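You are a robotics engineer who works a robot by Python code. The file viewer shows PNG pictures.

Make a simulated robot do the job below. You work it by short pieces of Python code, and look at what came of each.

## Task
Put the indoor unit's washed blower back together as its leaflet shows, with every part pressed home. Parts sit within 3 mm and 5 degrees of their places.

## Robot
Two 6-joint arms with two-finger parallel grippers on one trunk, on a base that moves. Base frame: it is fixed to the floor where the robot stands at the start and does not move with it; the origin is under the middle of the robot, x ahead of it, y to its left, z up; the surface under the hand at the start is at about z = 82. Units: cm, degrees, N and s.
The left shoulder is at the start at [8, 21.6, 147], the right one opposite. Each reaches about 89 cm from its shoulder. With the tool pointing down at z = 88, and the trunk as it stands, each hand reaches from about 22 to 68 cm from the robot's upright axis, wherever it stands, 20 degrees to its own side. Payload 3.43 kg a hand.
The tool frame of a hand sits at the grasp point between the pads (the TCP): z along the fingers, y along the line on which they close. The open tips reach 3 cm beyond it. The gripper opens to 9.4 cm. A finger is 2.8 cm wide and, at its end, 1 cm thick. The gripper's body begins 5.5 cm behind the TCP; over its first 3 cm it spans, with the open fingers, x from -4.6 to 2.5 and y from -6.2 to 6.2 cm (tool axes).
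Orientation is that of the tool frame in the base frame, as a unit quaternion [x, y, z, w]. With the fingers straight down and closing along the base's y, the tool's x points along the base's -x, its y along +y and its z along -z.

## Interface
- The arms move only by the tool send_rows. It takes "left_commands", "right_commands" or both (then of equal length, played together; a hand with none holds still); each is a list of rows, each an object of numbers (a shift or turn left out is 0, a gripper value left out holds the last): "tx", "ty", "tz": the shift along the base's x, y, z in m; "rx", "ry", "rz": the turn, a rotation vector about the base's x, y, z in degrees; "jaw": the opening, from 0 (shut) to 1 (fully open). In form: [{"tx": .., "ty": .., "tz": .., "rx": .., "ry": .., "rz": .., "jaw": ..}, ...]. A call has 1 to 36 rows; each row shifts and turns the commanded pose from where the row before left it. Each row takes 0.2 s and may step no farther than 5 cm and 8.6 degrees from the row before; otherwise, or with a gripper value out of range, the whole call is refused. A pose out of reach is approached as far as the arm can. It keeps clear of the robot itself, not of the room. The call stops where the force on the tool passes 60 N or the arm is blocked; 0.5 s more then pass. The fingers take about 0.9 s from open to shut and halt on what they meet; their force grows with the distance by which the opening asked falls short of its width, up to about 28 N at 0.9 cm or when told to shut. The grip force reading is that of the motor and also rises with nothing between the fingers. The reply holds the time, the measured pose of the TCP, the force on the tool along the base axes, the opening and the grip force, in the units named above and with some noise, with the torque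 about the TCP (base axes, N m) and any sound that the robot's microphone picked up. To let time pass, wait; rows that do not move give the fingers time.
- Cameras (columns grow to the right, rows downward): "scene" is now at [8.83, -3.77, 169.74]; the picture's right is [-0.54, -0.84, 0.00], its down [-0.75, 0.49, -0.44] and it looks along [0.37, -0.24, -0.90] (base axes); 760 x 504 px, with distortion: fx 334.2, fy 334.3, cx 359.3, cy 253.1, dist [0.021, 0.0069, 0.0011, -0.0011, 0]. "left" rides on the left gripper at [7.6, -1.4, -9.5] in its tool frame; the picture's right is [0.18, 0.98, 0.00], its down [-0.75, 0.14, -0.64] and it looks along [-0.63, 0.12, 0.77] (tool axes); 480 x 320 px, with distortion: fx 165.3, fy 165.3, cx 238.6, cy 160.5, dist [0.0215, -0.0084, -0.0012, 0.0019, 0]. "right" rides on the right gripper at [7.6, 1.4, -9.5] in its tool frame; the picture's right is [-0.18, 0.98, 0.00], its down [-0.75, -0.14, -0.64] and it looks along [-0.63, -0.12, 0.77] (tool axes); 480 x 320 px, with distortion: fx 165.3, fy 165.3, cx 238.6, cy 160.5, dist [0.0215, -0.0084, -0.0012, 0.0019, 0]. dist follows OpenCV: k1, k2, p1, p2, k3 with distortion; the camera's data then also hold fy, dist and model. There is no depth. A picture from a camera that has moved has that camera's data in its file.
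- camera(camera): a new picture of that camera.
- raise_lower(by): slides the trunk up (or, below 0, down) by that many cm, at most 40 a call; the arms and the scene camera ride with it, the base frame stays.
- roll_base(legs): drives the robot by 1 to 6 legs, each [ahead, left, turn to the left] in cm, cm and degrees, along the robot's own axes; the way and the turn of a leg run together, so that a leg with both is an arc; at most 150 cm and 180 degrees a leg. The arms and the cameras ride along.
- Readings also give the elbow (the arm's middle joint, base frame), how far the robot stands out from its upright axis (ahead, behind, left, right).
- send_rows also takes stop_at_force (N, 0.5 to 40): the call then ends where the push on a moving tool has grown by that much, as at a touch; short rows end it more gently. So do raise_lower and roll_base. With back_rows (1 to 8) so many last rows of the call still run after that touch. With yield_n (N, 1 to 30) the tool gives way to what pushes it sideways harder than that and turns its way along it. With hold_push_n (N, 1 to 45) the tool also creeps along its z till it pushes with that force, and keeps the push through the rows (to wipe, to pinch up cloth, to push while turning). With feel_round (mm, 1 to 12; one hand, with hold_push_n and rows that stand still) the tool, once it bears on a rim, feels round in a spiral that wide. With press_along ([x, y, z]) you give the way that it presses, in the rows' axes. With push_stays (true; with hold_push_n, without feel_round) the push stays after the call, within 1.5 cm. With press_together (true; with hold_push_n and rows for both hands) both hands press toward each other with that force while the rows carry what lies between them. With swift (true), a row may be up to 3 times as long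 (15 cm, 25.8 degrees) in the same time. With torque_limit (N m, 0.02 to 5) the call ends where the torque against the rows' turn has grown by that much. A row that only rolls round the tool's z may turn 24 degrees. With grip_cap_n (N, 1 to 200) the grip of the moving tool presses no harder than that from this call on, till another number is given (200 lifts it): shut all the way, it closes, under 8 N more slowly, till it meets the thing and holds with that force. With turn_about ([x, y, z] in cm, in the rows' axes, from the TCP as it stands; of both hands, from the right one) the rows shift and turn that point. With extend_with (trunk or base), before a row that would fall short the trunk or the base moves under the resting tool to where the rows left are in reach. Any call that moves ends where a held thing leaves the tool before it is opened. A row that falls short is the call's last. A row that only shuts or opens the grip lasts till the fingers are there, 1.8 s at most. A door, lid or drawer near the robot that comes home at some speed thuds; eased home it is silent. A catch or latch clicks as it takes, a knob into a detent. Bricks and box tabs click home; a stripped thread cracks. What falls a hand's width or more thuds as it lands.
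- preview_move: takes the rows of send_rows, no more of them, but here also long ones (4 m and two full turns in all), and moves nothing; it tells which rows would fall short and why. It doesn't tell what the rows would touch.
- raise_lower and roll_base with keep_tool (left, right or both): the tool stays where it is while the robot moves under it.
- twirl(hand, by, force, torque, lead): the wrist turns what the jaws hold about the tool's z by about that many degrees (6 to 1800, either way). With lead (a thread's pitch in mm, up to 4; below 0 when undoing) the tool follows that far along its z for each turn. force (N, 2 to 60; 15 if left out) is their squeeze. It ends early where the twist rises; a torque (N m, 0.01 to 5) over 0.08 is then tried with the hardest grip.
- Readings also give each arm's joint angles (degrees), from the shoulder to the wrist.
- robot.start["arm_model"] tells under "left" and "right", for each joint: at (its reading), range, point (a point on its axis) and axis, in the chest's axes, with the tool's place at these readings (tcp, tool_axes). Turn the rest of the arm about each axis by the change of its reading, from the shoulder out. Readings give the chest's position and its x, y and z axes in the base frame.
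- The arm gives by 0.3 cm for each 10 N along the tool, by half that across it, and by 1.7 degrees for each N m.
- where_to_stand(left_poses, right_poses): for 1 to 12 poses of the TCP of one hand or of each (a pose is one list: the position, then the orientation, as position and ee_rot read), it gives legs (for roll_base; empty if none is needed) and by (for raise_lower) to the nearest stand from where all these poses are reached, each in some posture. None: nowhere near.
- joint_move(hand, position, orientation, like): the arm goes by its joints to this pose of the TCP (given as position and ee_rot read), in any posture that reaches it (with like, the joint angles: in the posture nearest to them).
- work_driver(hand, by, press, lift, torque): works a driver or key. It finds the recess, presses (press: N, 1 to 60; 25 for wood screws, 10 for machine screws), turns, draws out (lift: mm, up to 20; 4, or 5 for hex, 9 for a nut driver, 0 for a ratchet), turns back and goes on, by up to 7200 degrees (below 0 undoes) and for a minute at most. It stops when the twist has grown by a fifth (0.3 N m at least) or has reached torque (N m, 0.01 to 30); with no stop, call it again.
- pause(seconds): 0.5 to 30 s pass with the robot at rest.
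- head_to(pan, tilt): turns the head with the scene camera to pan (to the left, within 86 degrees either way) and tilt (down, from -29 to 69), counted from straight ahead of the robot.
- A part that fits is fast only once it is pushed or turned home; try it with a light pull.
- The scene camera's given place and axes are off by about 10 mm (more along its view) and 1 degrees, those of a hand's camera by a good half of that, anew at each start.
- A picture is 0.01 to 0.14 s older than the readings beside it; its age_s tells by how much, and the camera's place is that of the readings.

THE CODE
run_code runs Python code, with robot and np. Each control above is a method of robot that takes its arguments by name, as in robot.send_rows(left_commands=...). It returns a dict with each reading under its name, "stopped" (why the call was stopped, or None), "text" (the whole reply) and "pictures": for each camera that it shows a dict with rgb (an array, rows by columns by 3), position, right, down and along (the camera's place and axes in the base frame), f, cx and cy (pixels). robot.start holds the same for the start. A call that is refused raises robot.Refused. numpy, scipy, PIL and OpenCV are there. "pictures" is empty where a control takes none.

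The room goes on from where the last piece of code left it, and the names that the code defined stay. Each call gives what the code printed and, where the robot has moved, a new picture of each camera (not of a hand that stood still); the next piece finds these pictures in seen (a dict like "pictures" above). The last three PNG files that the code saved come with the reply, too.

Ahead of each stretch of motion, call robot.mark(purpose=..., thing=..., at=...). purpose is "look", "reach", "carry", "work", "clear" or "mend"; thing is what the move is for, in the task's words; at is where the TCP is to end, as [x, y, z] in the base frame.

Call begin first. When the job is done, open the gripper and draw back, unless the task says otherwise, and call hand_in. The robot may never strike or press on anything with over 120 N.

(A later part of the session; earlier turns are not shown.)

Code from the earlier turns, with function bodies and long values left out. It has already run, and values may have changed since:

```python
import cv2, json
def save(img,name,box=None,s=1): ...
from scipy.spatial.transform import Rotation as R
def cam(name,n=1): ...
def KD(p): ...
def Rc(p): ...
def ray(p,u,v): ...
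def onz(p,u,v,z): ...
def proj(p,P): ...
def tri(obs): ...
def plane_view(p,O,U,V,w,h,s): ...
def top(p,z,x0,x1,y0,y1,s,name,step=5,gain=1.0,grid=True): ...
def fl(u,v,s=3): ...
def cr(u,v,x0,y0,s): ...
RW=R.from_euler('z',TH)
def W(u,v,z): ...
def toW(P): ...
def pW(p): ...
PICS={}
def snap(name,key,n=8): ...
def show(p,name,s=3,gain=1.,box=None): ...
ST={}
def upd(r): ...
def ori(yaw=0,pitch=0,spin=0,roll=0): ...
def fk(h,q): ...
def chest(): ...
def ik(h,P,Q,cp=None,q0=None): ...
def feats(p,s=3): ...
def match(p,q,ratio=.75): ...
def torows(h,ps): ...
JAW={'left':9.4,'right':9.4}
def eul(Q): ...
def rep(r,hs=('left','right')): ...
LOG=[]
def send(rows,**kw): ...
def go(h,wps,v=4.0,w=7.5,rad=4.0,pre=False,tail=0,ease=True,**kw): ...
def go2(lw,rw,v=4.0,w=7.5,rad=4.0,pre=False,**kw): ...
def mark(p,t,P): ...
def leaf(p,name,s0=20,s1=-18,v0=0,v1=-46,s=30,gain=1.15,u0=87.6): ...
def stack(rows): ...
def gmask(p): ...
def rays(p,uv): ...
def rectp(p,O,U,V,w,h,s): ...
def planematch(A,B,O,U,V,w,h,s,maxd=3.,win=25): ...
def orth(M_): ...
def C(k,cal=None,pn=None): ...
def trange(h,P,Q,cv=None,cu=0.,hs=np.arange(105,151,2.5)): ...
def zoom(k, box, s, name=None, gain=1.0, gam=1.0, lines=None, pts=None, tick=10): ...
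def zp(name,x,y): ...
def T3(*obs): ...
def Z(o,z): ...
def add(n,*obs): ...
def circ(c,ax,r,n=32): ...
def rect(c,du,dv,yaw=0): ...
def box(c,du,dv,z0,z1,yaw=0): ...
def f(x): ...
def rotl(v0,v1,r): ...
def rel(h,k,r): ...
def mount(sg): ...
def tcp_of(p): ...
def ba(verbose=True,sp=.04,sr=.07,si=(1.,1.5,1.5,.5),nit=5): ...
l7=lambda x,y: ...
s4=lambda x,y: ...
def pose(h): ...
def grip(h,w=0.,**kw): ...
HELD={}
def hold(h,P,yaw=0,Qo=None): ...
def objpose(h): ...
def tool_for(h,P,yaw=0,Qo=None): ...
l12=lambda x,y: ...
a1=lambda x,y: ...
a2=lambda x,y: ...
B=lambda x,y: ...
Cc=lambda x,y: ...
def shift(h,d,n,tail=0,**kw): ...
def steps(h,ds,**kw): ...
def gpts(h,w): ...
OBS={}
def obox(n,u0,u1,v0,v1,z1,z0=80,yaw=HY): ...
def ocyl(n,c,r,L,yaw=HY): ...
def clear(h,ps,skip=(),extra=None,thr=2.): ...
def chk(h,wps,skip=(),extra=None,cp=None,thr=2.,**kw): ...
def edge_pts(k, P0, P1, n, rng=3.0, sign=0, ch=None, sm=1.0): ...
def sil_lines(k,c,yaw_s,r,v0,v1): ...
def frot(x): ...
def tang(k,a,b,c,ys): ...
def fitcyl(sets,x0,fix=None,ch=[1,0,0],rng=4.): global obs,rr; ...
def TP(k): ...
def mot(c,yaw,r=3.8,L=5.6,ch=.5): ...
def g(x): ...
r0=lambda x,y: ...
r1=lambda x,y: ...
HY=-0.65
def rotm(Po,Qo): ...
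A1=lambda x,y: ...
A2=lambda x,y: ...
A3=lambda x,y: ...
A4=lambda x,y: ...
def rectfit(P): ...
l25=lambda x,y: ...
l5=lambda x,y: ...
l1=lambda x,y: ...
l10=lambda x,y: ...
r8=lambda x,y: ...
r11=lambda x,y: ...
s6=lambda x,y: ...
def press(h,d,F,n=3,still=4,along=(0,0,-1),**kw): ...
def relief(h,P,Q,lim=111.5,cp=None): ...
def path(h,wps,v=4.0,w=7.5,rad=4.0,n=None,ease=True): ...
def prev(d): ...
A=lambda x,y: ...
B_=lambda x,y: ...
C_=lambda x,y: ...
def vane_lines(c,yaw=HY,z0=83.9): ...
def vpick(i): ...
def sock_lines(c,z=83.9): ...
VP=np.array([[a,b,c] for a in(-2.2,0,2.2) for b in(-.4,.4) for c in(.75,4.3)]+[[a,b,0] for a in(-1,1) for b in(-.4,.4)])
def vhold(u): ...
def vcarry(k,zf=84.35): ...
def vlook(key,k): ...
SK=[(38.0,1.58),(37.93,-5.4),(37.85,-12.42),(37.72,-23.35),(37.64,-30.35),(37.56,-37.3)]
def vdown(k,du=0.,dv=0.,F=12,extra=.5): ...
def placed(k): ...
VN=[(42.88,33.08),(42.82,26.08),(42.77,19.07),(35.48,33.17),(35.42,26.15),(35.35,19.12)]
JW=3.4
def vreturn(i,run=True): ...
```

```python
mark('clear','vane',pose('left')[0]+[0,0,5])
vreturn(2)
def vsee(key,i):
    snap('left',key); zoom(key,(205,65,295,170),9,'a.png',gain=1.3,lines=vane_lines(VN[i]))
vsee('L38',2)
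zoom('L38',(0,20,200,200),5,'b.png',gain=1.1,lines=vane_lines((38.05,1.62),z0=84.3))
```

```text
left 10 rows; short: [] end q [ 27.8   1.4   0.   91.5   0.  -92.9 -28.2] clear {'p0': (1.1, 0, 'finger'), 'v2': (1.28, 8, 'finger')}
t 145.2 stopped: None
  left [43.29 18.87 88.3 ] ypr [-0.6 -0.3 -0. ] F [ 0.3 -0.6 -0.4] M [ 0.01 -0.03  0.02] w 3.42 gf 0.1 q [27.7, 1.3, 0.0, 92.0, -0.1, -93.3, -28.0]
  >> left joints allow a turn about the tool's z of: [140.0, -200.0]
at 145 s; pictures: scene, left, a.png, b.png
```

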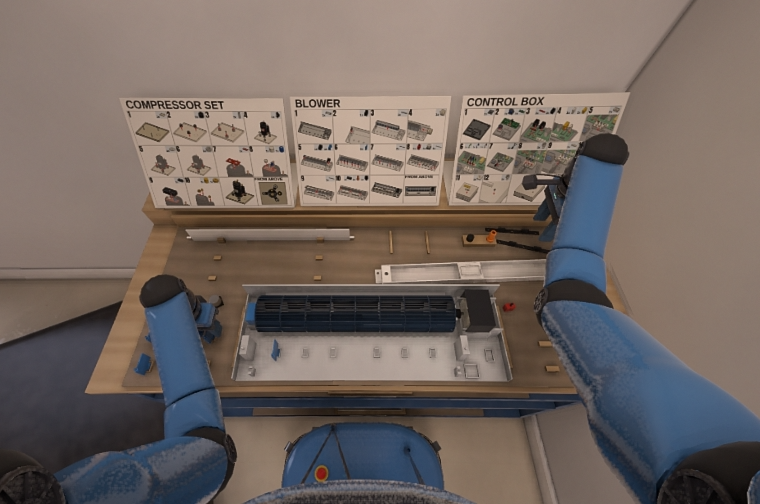

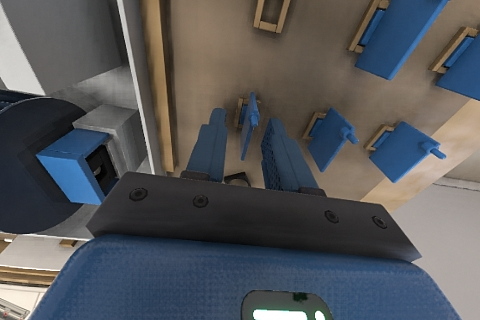

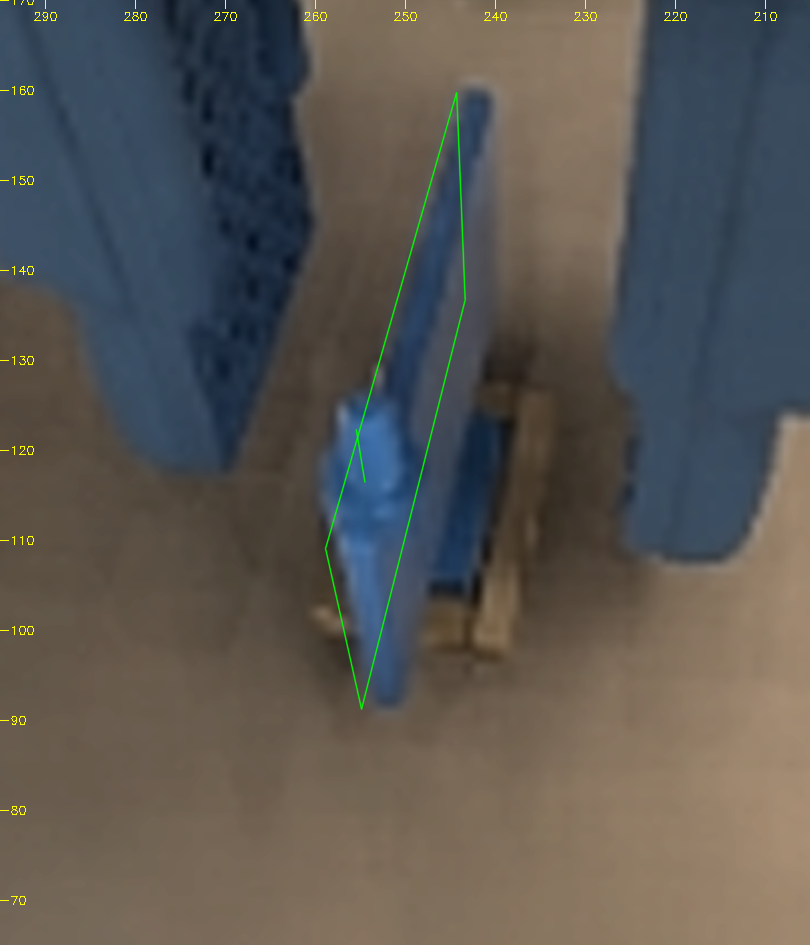

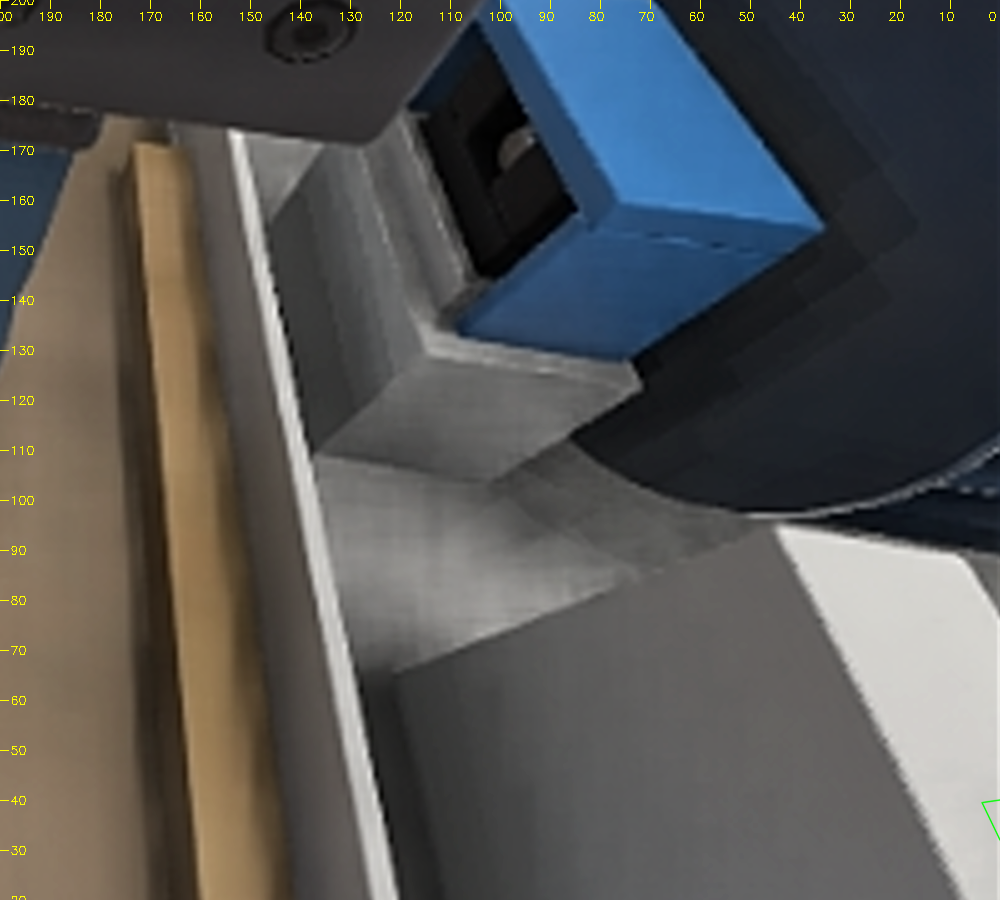

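```python
def vgrip(key,i):
    grip('left',0); snap('left',key)
    # near lower corner of the plate: compare with the first vane's picture
    def blue(k): 
        im=PICS[k]['rgb'].astype(np.float32); return cv2.resize((im[...,2]-im[...,0])/(im.sum(2)+30),None,fx=8,fy=8,interpolation=cv2.INTER_CUBIC)
    A=blue('L35')[85*8:99*8,243*8:258*8]; B=blue(key)[79*8:105*8,237*8:264*8]
    m=cv2.matchTemplate(B,A,cv2.TM_CCOEFF_NORMED); y,x=np.unravel_index(m.argmax(),m.shape); dx,dy=x/8-6,y/8-6
    X=Z((key,250.0+dx,91.1+dy),83.9); print('match',round(float(m.max()),2),dx,dy,'corner',X)
    assert m.max()>.8 and .1<ST['left_width']<.35
    vhold(X[0]+2.12); OBS.pop('v%d'%i,None)
def vcarry(k,zf=84.45):
    P0,Q0=pose('left'); T,Qt=tool_for('left',(*SK[k],zf),HY)
    w=[(P0+[0,0,3.5],Q0,None),(np.array([P0[0]*.7+.3*T[0],P0[1]-1.5,96.]),Qt,None),(np.array([T[0]-.3,9.5,98.2]),Qt,None)]
    w+=[(np.array([T[0]-.3,T[1]+3.,96.8]),Qt,None)]
    return w+[(T+[0,0,4.],Qt,None),(T,Qt,None)]
vgrip('L39',2)
w=vcarry(1); chk('left',w,extra=VP,v=3.5,rad=3.)
```

```text
t 146.2 stopped: None
  left [43.06 19.02 88.31] ypr [-0.7 -0.1  0.1] F [0.  1.5 0.5] M [0.04 0.02 0.  ] w 0.19 gf 28.2 q [27.7, 1.2, 0.0, 92.2, -0.1, -93.4, -28.0]
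  >> left joints allow a turn about the tool's z of: [140.0, -200.0]
match 1.0 0.0 0.875 corner [40.48 19.04 83.9 ]
in hand [0.45 0.   5.16]
left 12 rows; short: [] end q [-15.4 -11.1   0.  106.5  -0.1 -95.6  15. ] clear {'table': (0.77, 0, 'held'), 'pegL': (1.47, 6, 'held'), 'rotor': (1.7, 11, 'held')}
at 146 s; pictures: scene, left
```

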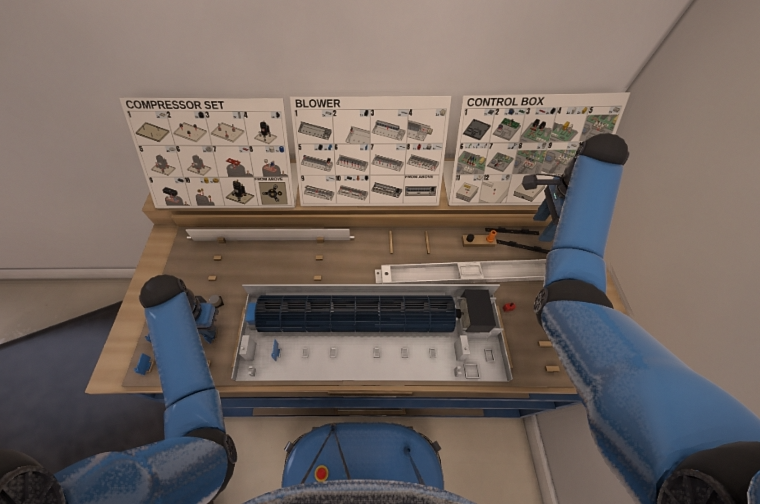

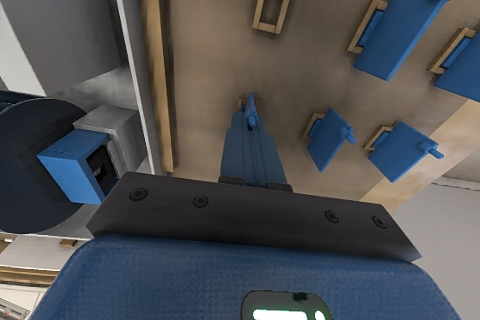

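```python
SK=[(38.05,1.66),(37.97,-5.34),(37.89,-12.35),(37.76,-23.3),(37.68,-30.3),(37.6,-37.28)]
def vmove(key,k):
    w=vcarry(k); chk('left',w,extra=VP,v=3.5,rad=3.,thr=1.5); mark('carry','vane',w[-1][0]-[0,0,.85])
    go('left',w,v=3.5,rad=3.); vlook(key,k)
def vlook(key,k):
    snap('left',key); Po,Qo=objpose('left'); print('foot',Po.round(2),Qo.as_euler('ZYX',degrees=True).round(1),'target',SK[k])
    L=[rect([*SK[k],83.9],2.2,1.35,HY)]
    zoom(key,(222,80,278,130),14,'a.png',gain=1.3,lines=L,pts=[Po+Qo.apply([-2.12,0,.75])])
    L=[rect([*s,83.9],2.2,1.35,HY) for s in SK]
    zoom(key,(0,40,400,150),3.8,'b.png',gain=1.,lines=L)
vmove('L40',1)
```

```text
left 12 rows; short: [] end q [-15.3 -11.1   0.  106.5  -0.1 -95.6  14.9] clear {'table': (0.77, 0, 'held'), 'pegL': (1.47, 6, 'held')}
t 149.0 stopped: None
  left [38.56 -5.2  89.58] ypr [-0.6 -0.1 -0.1] F [ 0.2 -0.2  0. ] M [ 0.    0.03 -0.02] w 0.19 gf 27.9 q [-14.8, -11.0, 0.0, 106.6, 0.0, -95.7, 14.5]
  >> left joints allow a turn about the tool's z of: [180.0, -150.0]
foot [38.1  -5.2  84.43] [-0.7 -0.  -0.2] target (37.97, -5.34)
at 149 s; pictures: scene, left, a.png, b.png
```

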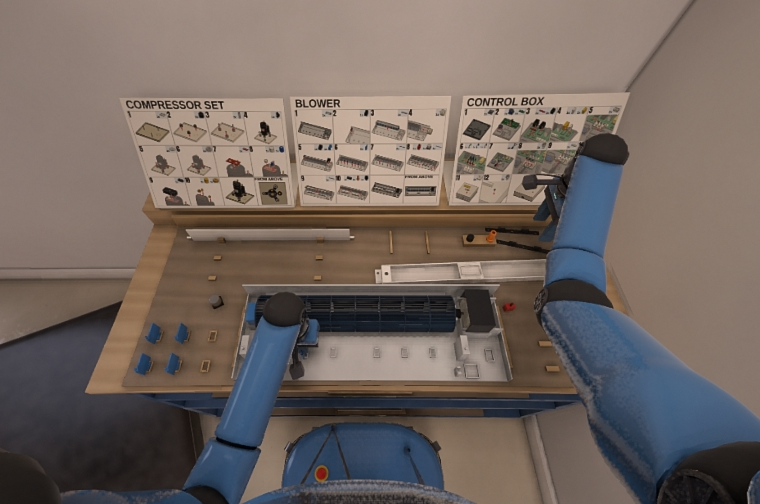

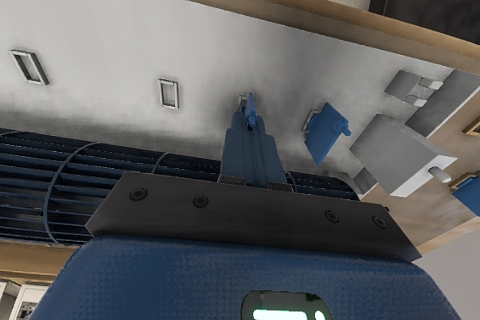

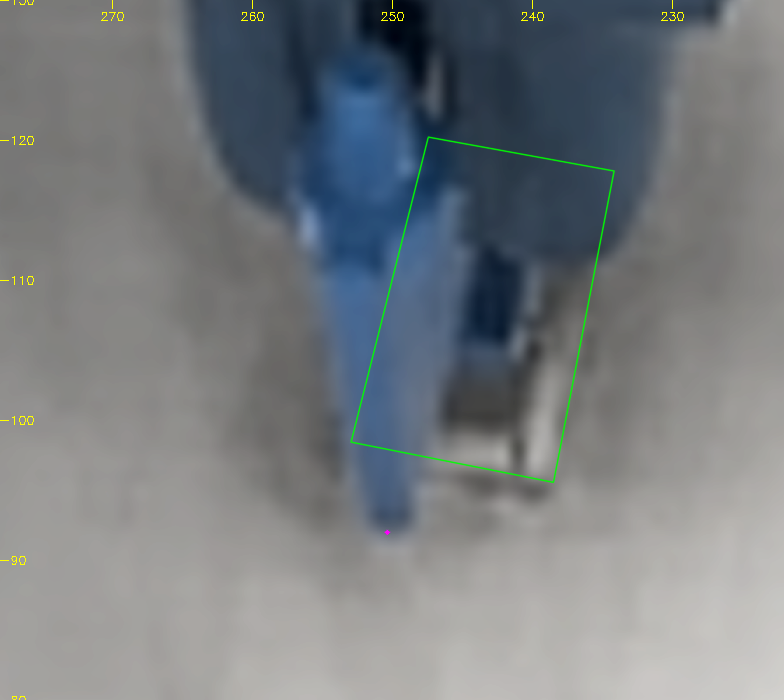

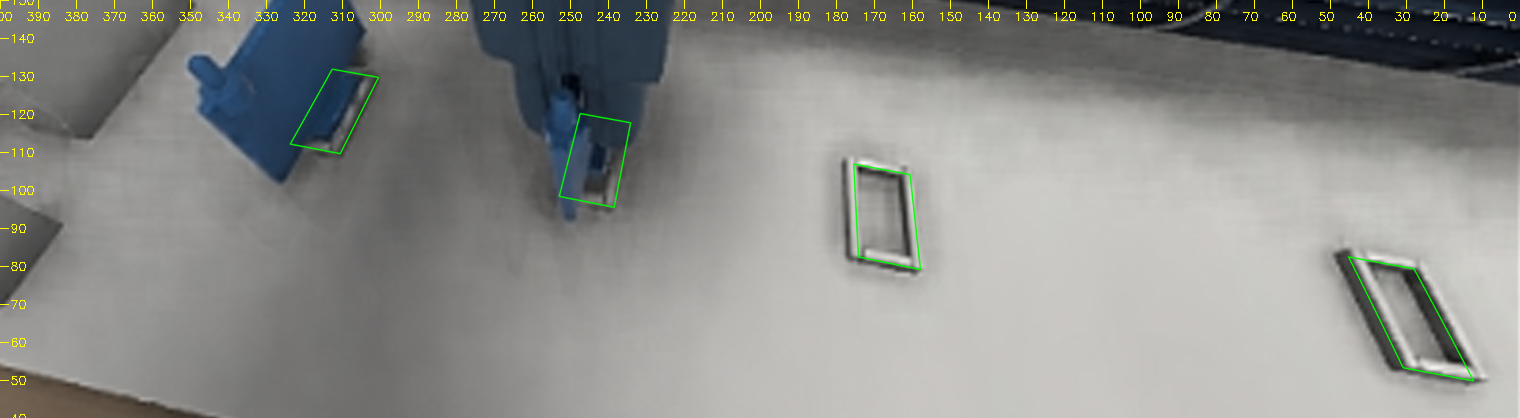

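```python
def vdown(k,d=(0,0),F=12,extra=.45):
    Po,Qo=objpose('left'); H=Po[2]-83.5+extra
    n=int(np.ceil((H-.15)/.25))
    mark('work','vane',pose('left')[0]+[d[0],d[1],83.55-Po[2]])
    r=steps('left',[(d[0],d[1],-.15)]+[(0,0,-(H-.15)/n)]*n,stop_at_force=F)
    Po,Qo=objpose('left'); print('foot',Po.round(2),Qo.as_euler('ZYX',degrees=True).round(1)); return 'snap' in r['text']
ok=vdown(1)
if ok:
    placed(1); mark('clear','vane',pose('left')[0]+[0,0,5]); vreturn(4); vsee('L41',4)
```

```text
t 150.5 stopped: stopped in row 5 (left hand): the force on the tool changed by as much as was asked; the commanded pose now lies on the row's line, as far along as the tool got
  left [38.71 -5.3  89.24] ypr [-0.5  0.2  0.3] F [0.6 0.6 2.3] M [ 0.   -0.01 -0.04] w 0.19 gf 28.4 q [-15.1, -11.1, 0.0, 106.2, -0.3, -94.9, 14.9]
  >> left joints allow a turn about the tool's z of: [180.0, -150.0]
  >> stopped in row 5 (left hand): the force on the tool changed by as much as was asked; the commanded pose now lies on the row's line, as far along as the tool got
foot [38.29 -5.28 84.08] [-0.6 -0.4  0.1]
at 151 s; pictures: scene
```

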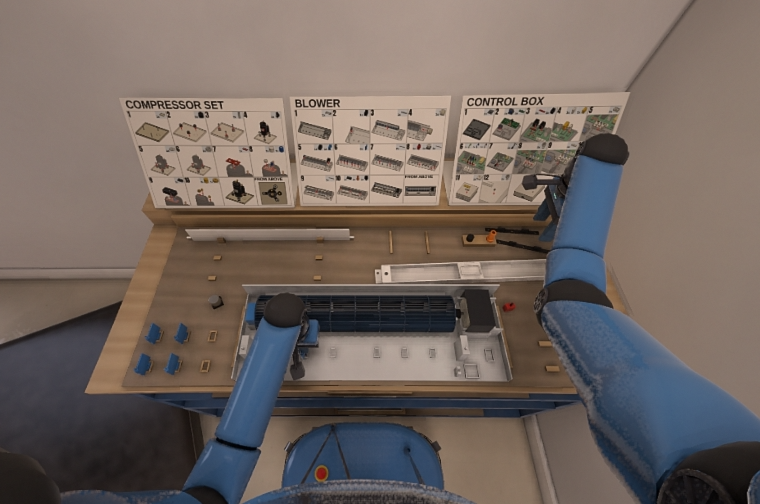

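```python
vlook('L41',1)
zoom('L37',(222,80,278,130),14,'c.png',gain=1.3)
```

```text
foot [38.29 -5.28 84.08] [-0.6 -0.4  0.1] target (37.97, -5.34)
at 151 s; pictures: a.png, b.png, c.png
```

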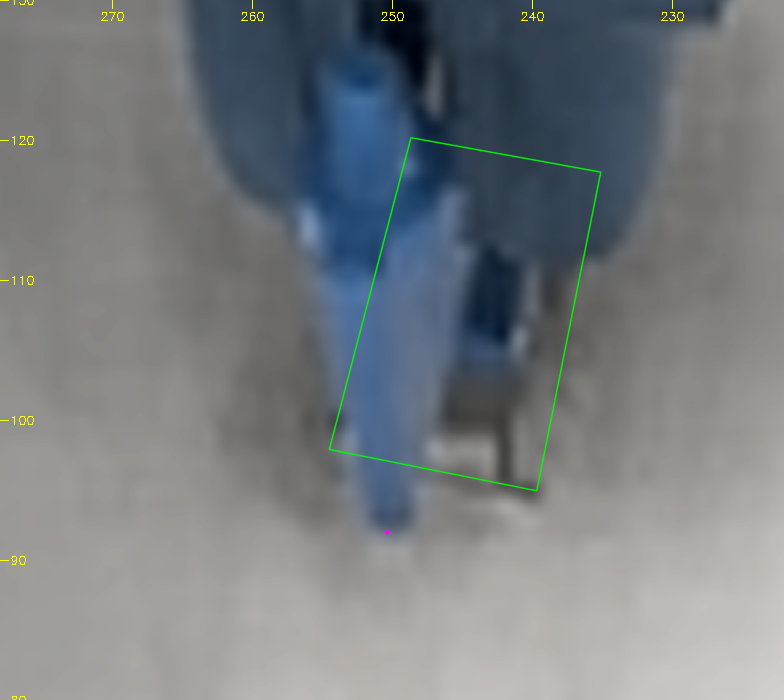

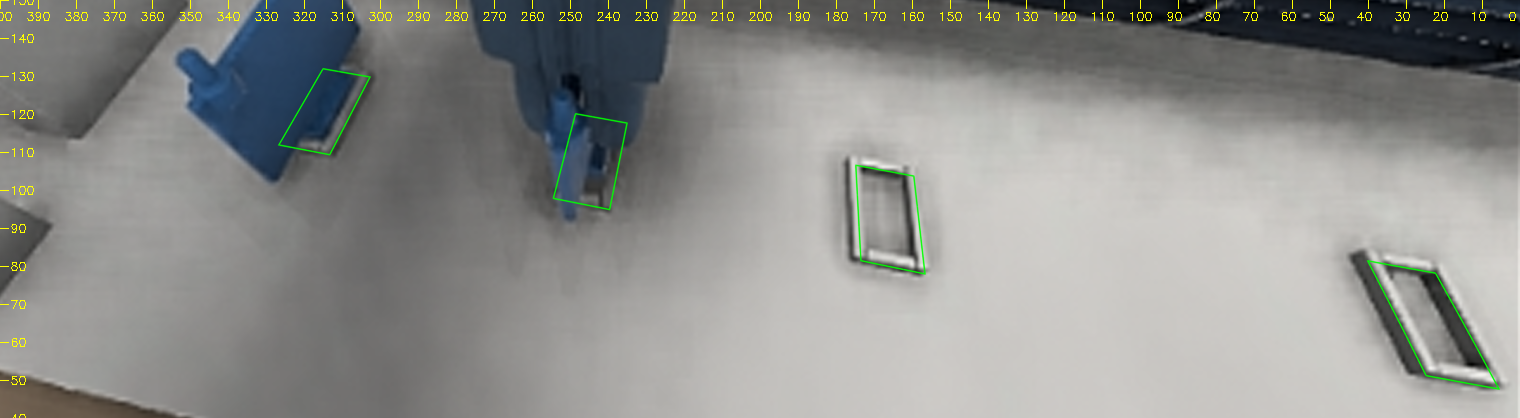

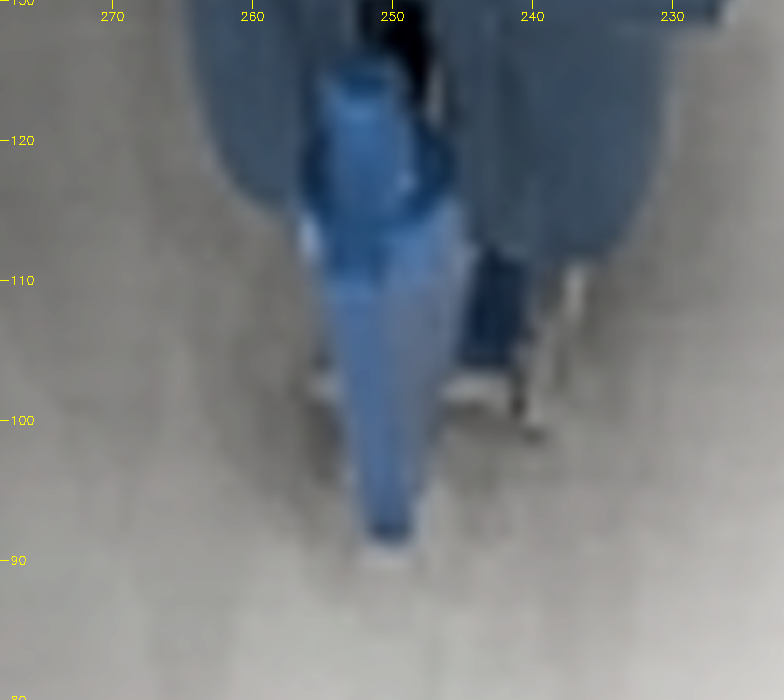

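```python
mark('work','vane',(38.47,-5.22,88.75))
r=steps('left',[(-.25,.08,.03),(0,0,-.1),(0,0,-.22),(0,0,-.22),(0,0,-.22),(0,0,-.22)],stop_at_force=13)
vlook('L42',1)
```

```text
t 152.6 stopped: stopped in row 6 (left hand): the force on the tool changed by as much as was asked; the commanded pose now lies on the row's line, as far along as the tool got
  left [38.44 -5.25 88.79] ypr [-0.6 -0.1  0.2] F [ 1.2 -2.   0.3] M [-0.16 -0.03  0.  ] w 0.19 gf 27.9 q [-14.9, -11.3, 0.0, 105.4, -0.1, -94.3, 14.7]
  >> left joints allow a turn about the tool's z of: [180.0, -150.0]
  >> heard: snap
  >> stopped in row 6 (left hand): the force on the tool changed by as much as was asked; the commanded pose now lies on the row's line, as far along as the tool got
foot [37.97 -5.23 83.63] [-0.6  0.   0.1] target (37.97, -5.34)
at 153 s; pictures: scene, left, a.png, b.png
```

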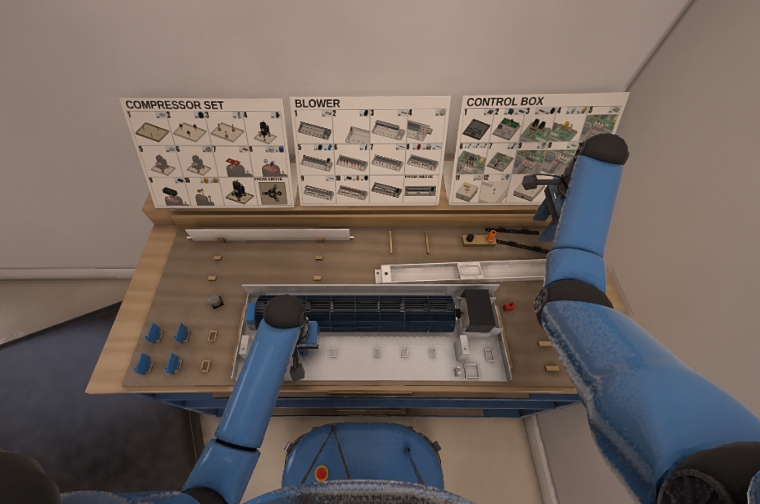

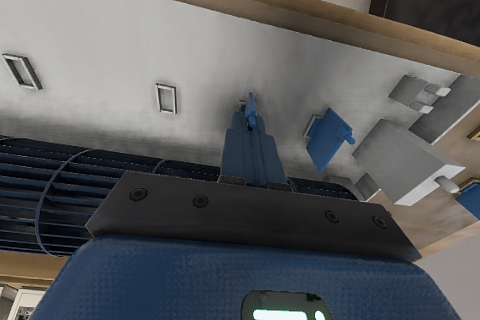

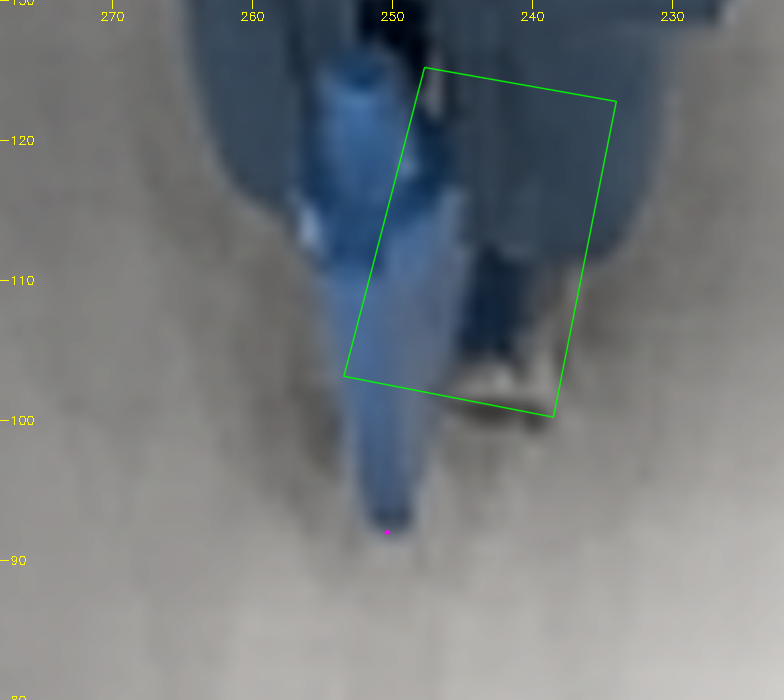

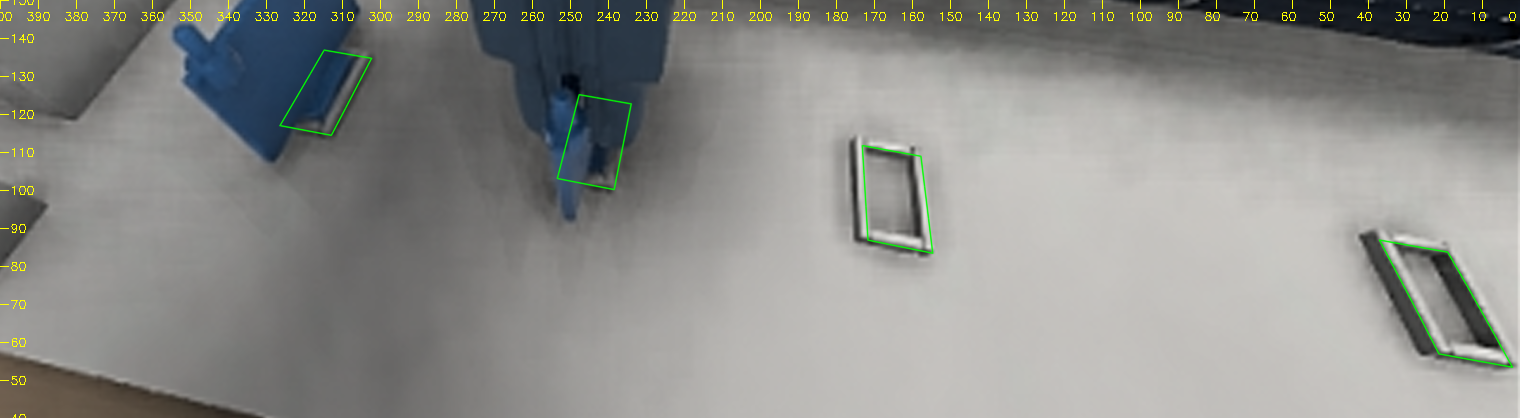

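```python
CMD={'left':[np.array([38.41,-5.23,88.79]),ori(-.6,0.1,0,0.1)]}
def cpose(h): return (CMD[h][0].copy(),CMD[h][1]) if h in CMD else pose(h)
def torows(h,ps):
    P,Q=cpose(h); rows=[]
    for p,q,j in ps:
        d=RW.apply(p-P)/100; rv=RW.apply((q*Q.inv()).as_rotvec(degrees=True))
        row=dict(tx=float(d[0]),ty=float(d[1]),tz=float(d[2]),rx=float(rv[0]),ry=float(rv[1]),rz=float(rv[2]))
        if j is not None and (abs(j-JAW[h])>1e-4 or any('jaw' in x for x in rows)): row['jaw']=float(np.clip(j/9.4,0,1))
        rows.append(row); P,Q=p,q
    return rows
import re
def send(rows,**kw):
    c0={h:cpose(h) for h in rows}
    r=robot.send_rows(**{h+'_commands':x for h,x in rows.items()},**kw); upd(r); LOG.append({k:v for k,v in r.items() if k!='pictures'})
    m=re.search(r'in row (\d+)',r['stopped'] or '')
    for h,x in rows.items():
        P,Q=c0[h]; Pm,Qm=pose(h); n=int(m.group(1)) if m else len(x)
        for i,row in enumerate(x[:n]):
            if 'jaw' in row: JAW[h]=row['jaw']*9.4
            d=toW([row.get(k,0.)*100 for k in('tx','ty','tz')]); rv=toW([row.get(k,0.) for k in('rx','ry','rz')])
            P=P+d; Q=R.from_rotvec(rv,degrees=True)*Q
        if m and np.linalg.norm(d)>1e-6: e=d/np.linalg.norm(d); P=P+e*((Pm-P)@e)
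        if (r['stopped'] and not m) or any(k in kw for k in('hold_push_n','yield_n','feel_round','back_rows','turn_about','extend_with')) or np.linalg.norm(P-Pm)>.8: P,Q=Pm,Qm; print('  (cmd reset)')
        CMD[h]=[P,Q]; print('  meas-cmd',h,(Pm-P).round(2),(Qm*Q.inv()).as_rotvec(degrees=True).round(1))
    rep(r,tuple(rows)); return r
SK=[(38.08,1.70),(38.02,-5.30),(37.94,-12.30),(37.81,-23.28),(37.73,-30.28),(37.65,-37.28)]
VN=[(42.80,33.08),(42.74,26.08),(42.68,19.05),(35.42,33.15),(35.37,26.13),(35.3,19.1)]
placed(1); mark('clear','vane',pose('left')[0]+[0,0,5]); vreturn(4); vsee('L43',4)
```

```text
left 13 rows; short: [] end q [ 44.   -1.8   0.   95.2   0.  -93.5 -44.4] clear {'p1': (1.24, 0, 'finger'), 'v4': (1.27, 11, 'finger')}
  meas-cmd left [-0.37  0.25  0.09] [0.1 0.1 0.1]
t 156.2 stopped: None
  left [35.45 26.38 88.44] ypr [-0.6 -0.1  0.1] F [ 0.9 -0.8  0.2] M [ 0.03  0.03 -0.02] w 3.42 gf 0.0 q [44.5, -1.9, 0.0, 95.6, -0.1, -93.8, -44.7]
  >> left joints allow a turn about the tool's z of: [120.0, -210.0]
at 156 s; pictures: scene, left, a.png
```

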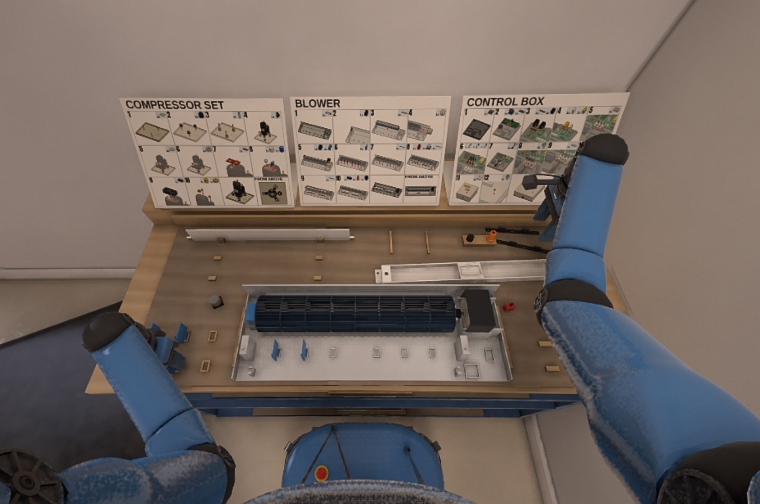

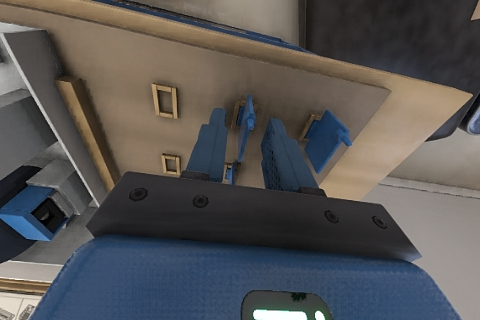

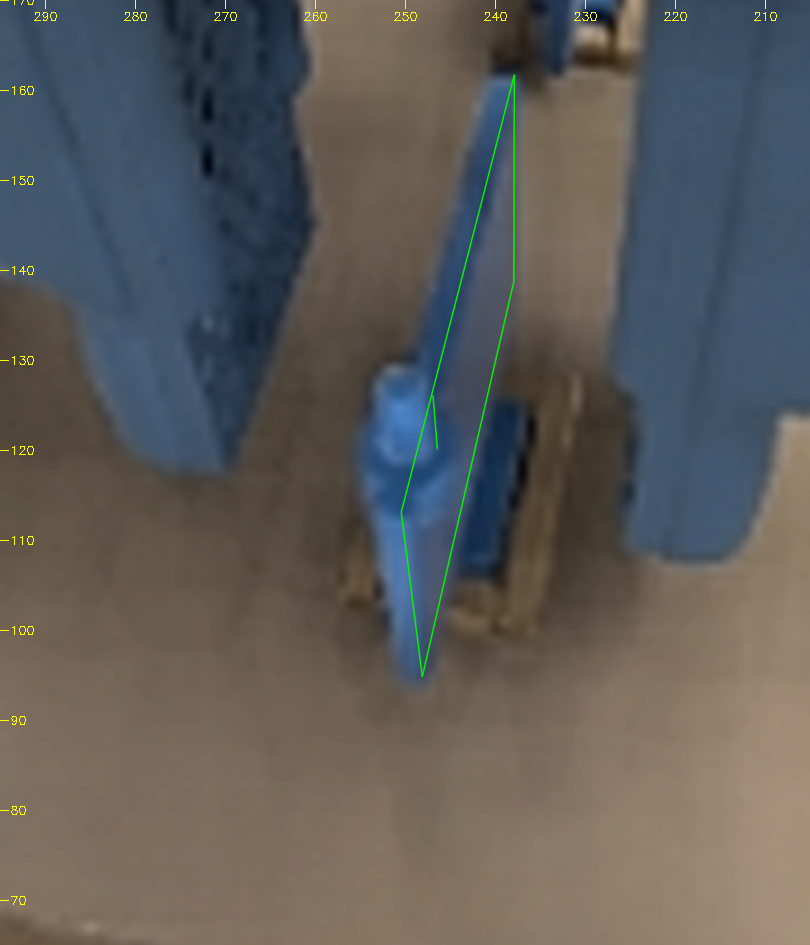

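```python
vgrip('L44',4)
assert .25<HELD['left'][0][0]<.8
vmove('L45',2)
```

```text
meas-cmd left [-0.4   0.24  0.07] [0.1 0.1 0.1]
t 157.4 stopped: None
  left [35.42 26.37 88.42] ypr [-0.6 -0.1  0.1] F [-0.4 -0.7 -0.7] M [-0.    0.01 -0.02] w 0.18 gf 28.2 q [44.6, -2.0, 0.0, 95.7, -0.1, -93.7, -44.8]
  >> left joints allow a turn about the tool's z of: [120.0, -210.0]
match 1.0 -0.625 3.0 corner [33.05 26.38 83.9 ]
in hand [0.23 0.   5.27]
Traceback (most recent call last):
  File "code119", line 2, in <module>
    assert .25<HELD['left'][0][0]<.8
           ^^^^^^^^^^^^^^^^^^^^^^^^^
AssertionError
at 157 s; pictures: scene, left
```

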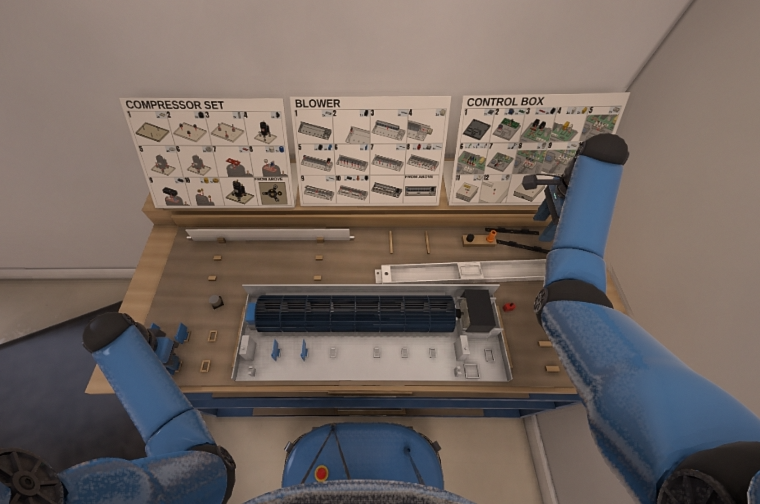

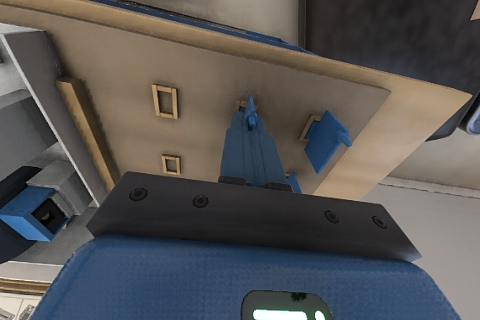

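```python
def vmove(key,k):
    w=vcarry(k); chk('left',w,extra=VP,v=3.5,rad=3.,thr=1.5); mark('carry','vane',w[-1][0]-[0,0,.85])
    go('left',w,v=[3.5]*(len(w)-1)+[2.],rad=3.); vlook(key,k)
def vlook(key,k):
    snap('left',key); Po,Qo=objpose('left'); print('foot',Po.round(2),Qo.as_euler('ZYX',degrees=True).round(1),'target',SK[k])
    # green: where the rim crest would lie if the socket were right under the foot
    Pt,Qt=pose('left')
    zoom(key,(225,82,270,122),20,'a.png',gain=1.3,lines=[rect([Po[0],Po[1],83.9],2.2,1.35,HY)],pts=[Po+Qo.apply([-2.12,0,.75])])
    L=[rect([*s,83.9],2.2,1.35,HY) for s in SK]
    zoom(key,(0,40,400,150),3.8,'b.png',gain=1.,lines=L)
vmove('L45',2)
```

```text
left 16 rows; short: [] end q [-27.9  -7.6   0.  103.5  -0.  -96.   27.5] clear {'table': (0.78, 0, 'held'), 'pegL': (1.47, 8, 'held')}
  meas-cmd left [-0.33 -0.07 -0.03] [0.1 0.1 0. ]
t 161.2 stopped: None
  left [ 37.86 -12.38  89.69] ypr [-0.6 -0.2  0.1] F [-0.1  0.4 -0.5] M [-0.01  0.01 -0.02] w 0.18 gf 27.8 q [-28.3, -7.7, 0.0, 103.8, 0.0, -96.2, 28.1]
  >> left joints allow a turn about the tool's z of: [200.0, -140.0]
foot [ 37.61 -12.36  84.42] [-0.6  0.1  0.1] target (37.94, -12.3)
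at 161 s; pictures: scene, left, a.png, b.png
```

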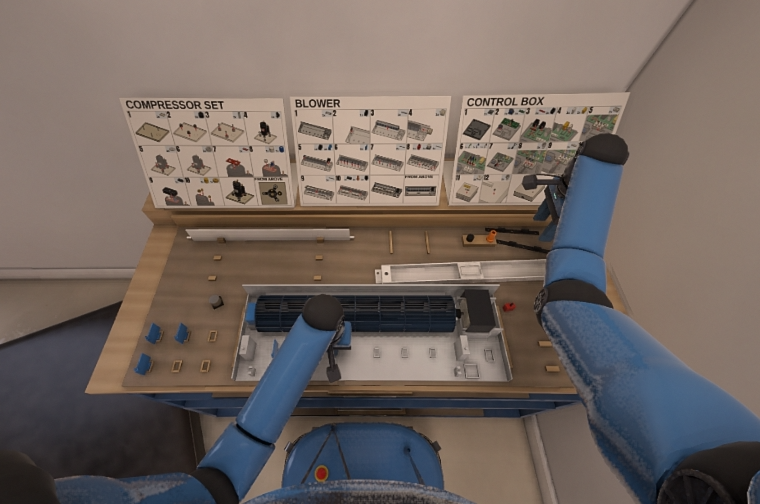

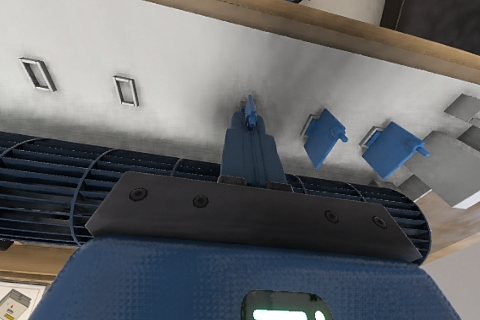

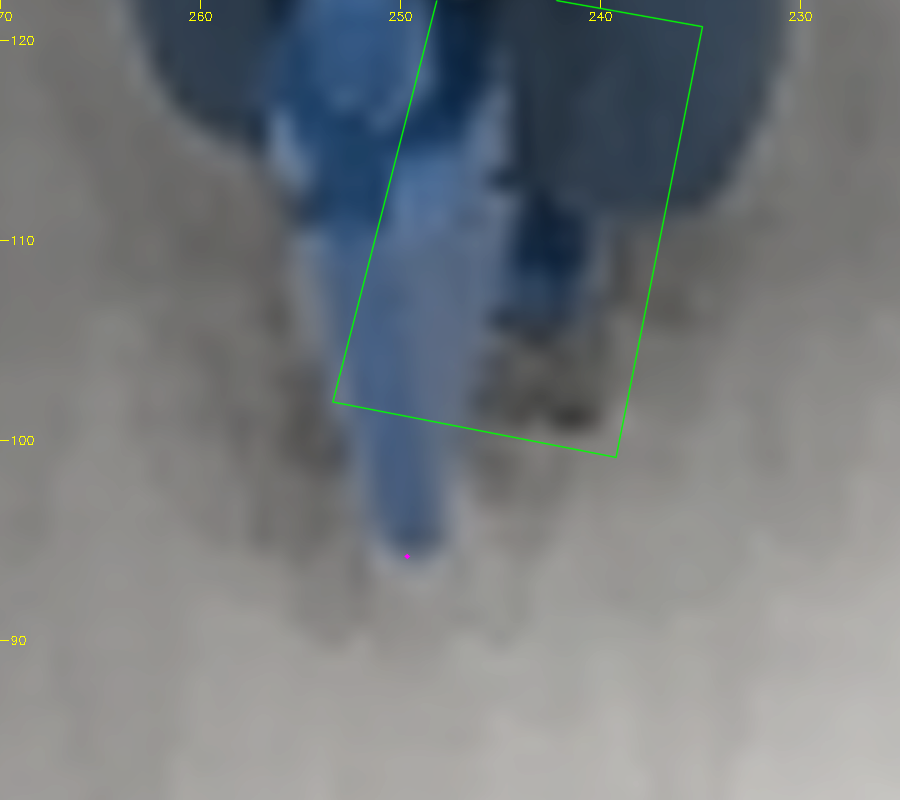

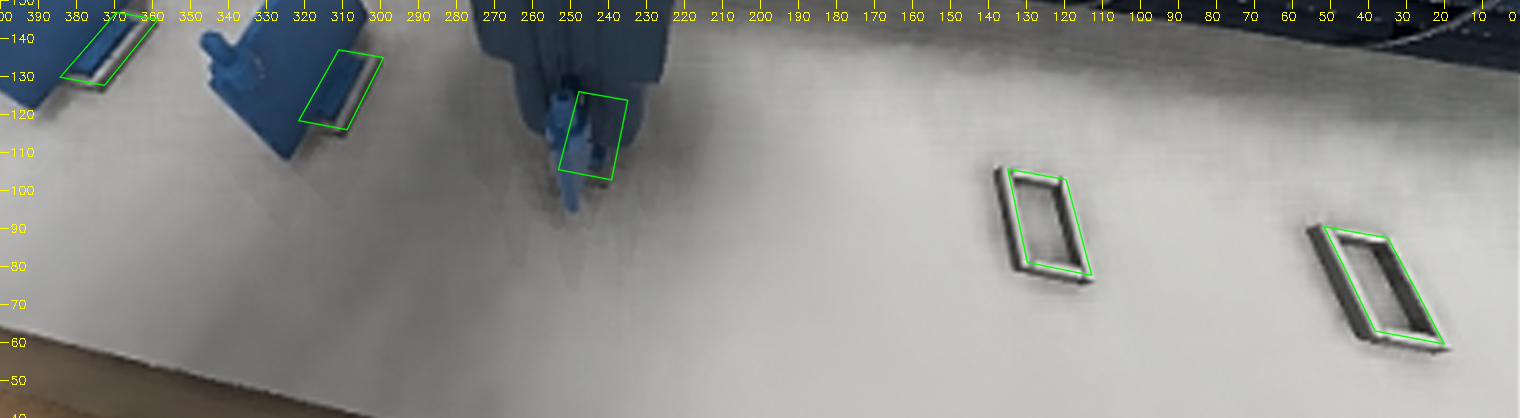

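```python
ok=vdown(2,(.17,.03))
if ok:
    placed(2); mark('clear','vane',pose('left')[0]+[0,0,5]); vreturn(1); vsee('L46',1)
else: vlook('L46',2)
```

```text
meas-cmd left [-0.26  0.06  0.  ] [0.  1.1 0. ]
t 163.3 stopped: stopped in row 6 (left hand): the force on the tool changed by as much as was asked; the commanded pose now lies on the row's line, as far along as the tool got
  left [ 38.09 -12.23  88.69] ypr [-0.6 -1.2  0.1] F [-1.2  0.8  0.5] M [0.03 0.43 0.04] w 0.18 gf 28.5 q [-27.3, -7.0, 0.0, 101.4, 0.5, -95.5, 27.1]
  >> left joints allow a turn about the tool's z of: [200.0, -140.0]
  >> heard: snap
  >> stopped in row 6 (left hand): the force on the tool changed by as much as was asked; the commanded pose now lies on the row's line, as far along as the tool got
foot [ 37.75 -12.21  83.43] [-0.6  1.1  0. ]
left 16 rows; short: [] end q [ 36.9   7.2   0.   84.5  -0.  -91.8 -37.3] clear {'p2': (1.22, 0, 'finger'), 'v1': (1.28, 14, 'finger')}
  meas-cmd left [-0.18 -0.08  0.03] [-0.1  0.4  0.1]
t 167.5 stopped: None
  left [43.01 26.   88.38] ypr [-0.6 -0.4 -0.1] F [ 0.3 -0.5 -0.3] M [ 0.02  0.01 -0.05] w 3.39 gf 0.0 q [36.9, 7.1, 0.0, 85.2, -0.1, -92.5, -37.1]
  >> left joints allow a turn about the tool's z of: [130.0, -210.0]
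at 167 s; pictures: scene, left, a.png
```

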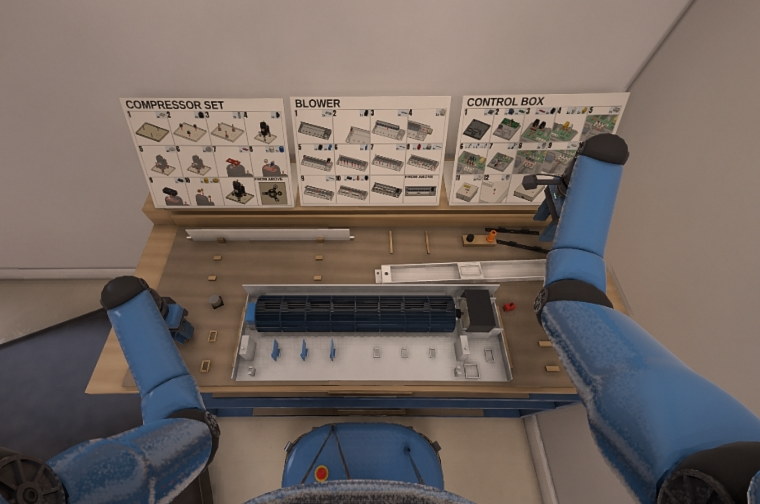

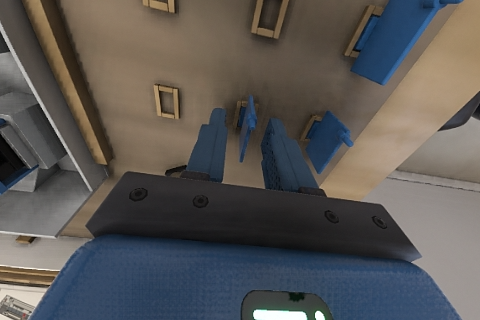

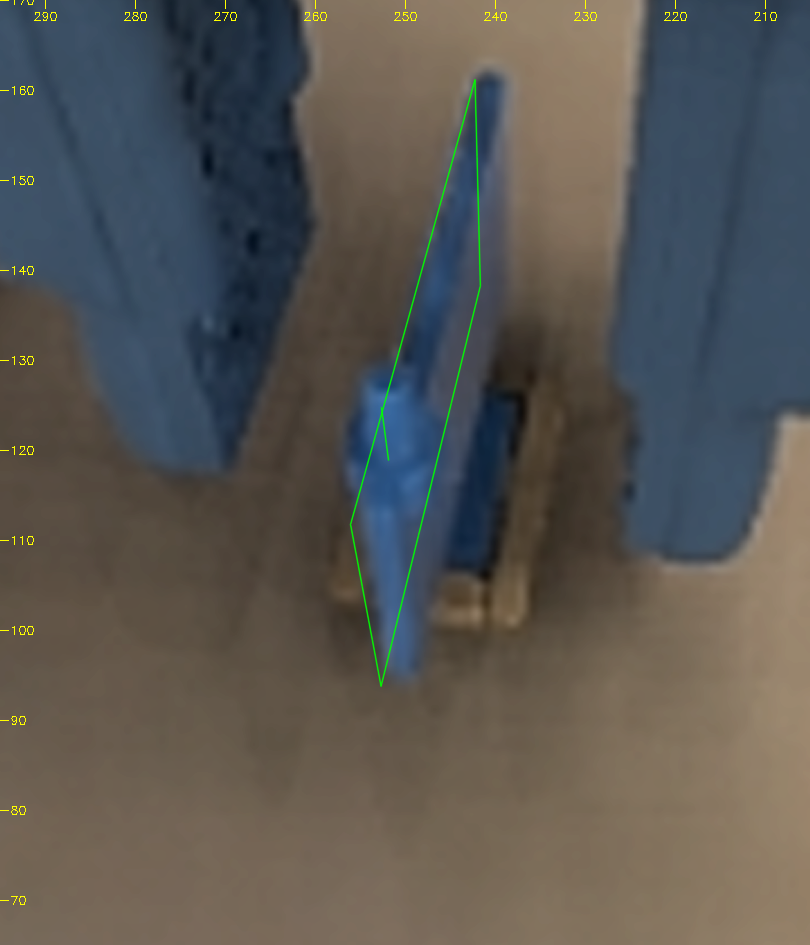

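```python
CMD['left'][0]+=[-.22,0,0]; CMD['left'][1]=R.from_rotvec([0,.2,0],degrees=True)*CMD['left'][1]
def vgrip(key,i,d=None):
    rows=[{'jaw':0.}]
    if d is not None:
        e=RW.apply([d[0],d[1],0])/100; rows=[dict(tx=float(e[0]),ty=float(e[1]),jaw=0.)]+rows
    send({'left':rows}); snap('left',key)
    def blue(k): 
        im=PICS[k]['rgb'].astype(np.float32); return cv2.resize((im[...,2]-im[...,0])/(im.sum(2)+30),None,fx=8,fy=8,interpolation=cv2.INTER_CUBIC)
    A=blue('L35')[85*8:99*8,243*8:258*8]; B=blue(key)[79*8:105*8,237*8:264*8]
    m=cv2.matchTemplate(B,A,cv2.TM_CCOEFF_NORMED); y,x=np.unravel_index(m.argmax(),m.shape); dx,dy=x/8-6,y/8-6
    X=Z((key,250.0+dx,91.1+dy),83.9); print('match',round(float(m.max()),2),dx,dy,'corner',X)
    assert m.max()>.8 and .1<ST['left_width']<.3
    vhold(X[0]+2.12); OBS.pop('v%d'%i,None)
SK=[(38.08,1.70),(38.0,-5.30),(37.9,-12.28),(37.78,-23.26),(37.70,-30.26),(37.62,-37.26)]
vgrip('L47',1,(.18,0))
vmove('L48',3)
```

```text
meas-cmd left [ 0.02  0.02 -0.06] [0.  0.1 0.1]
t 168.5 stopped: None
  left [43.17 26.1  88.29] ypr [-0.5 -0.3  0. ] F [ 0.  -0.2  0.4] M [ 0.04  0.03 -0.02] w 0.2 gf 28.3 q [36.7, 7.3, 0.0, 84.8, -0.1, -92.3, -37.0]
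  >> left joints allow a turn about the tool's z of: [130.0, -210.0]
match 1.0 -0.125 1.5 corner [40.62 26.09 83.9 ]
in hand [0.4  0.   5.14]
left 19 rows; short: [] end q [-42.8   2.6   0.   92.3   0.2 -95.2  42.4] clear {'table': (0.81, 0, 'held')}
  meas-cmd left [-0.08  0.   -0.25] [-0.1  0.1  0.1]
t 172.9 stopped: None
  left [ 38.12 -23.26  89.34] ypr [-0.6 -0.3 -0.1] F [ 0.  -0.1  0.8] M [-0.01 -0.01 -0.01] w 0.2 gf 27.9 q [-42.7, 2.7, 0.0, 92.3, 0.2, -95.1, 42.5]
  >> left joints allow a turn about the tool's z of: [210.0, -130.0]
foot [ 37.69 -23.27  84.2 ] [-0.6  0.1 -0.1] target (37.78, -23.26)
at 173 s; pictures: scene, left, a.png, b.png
```

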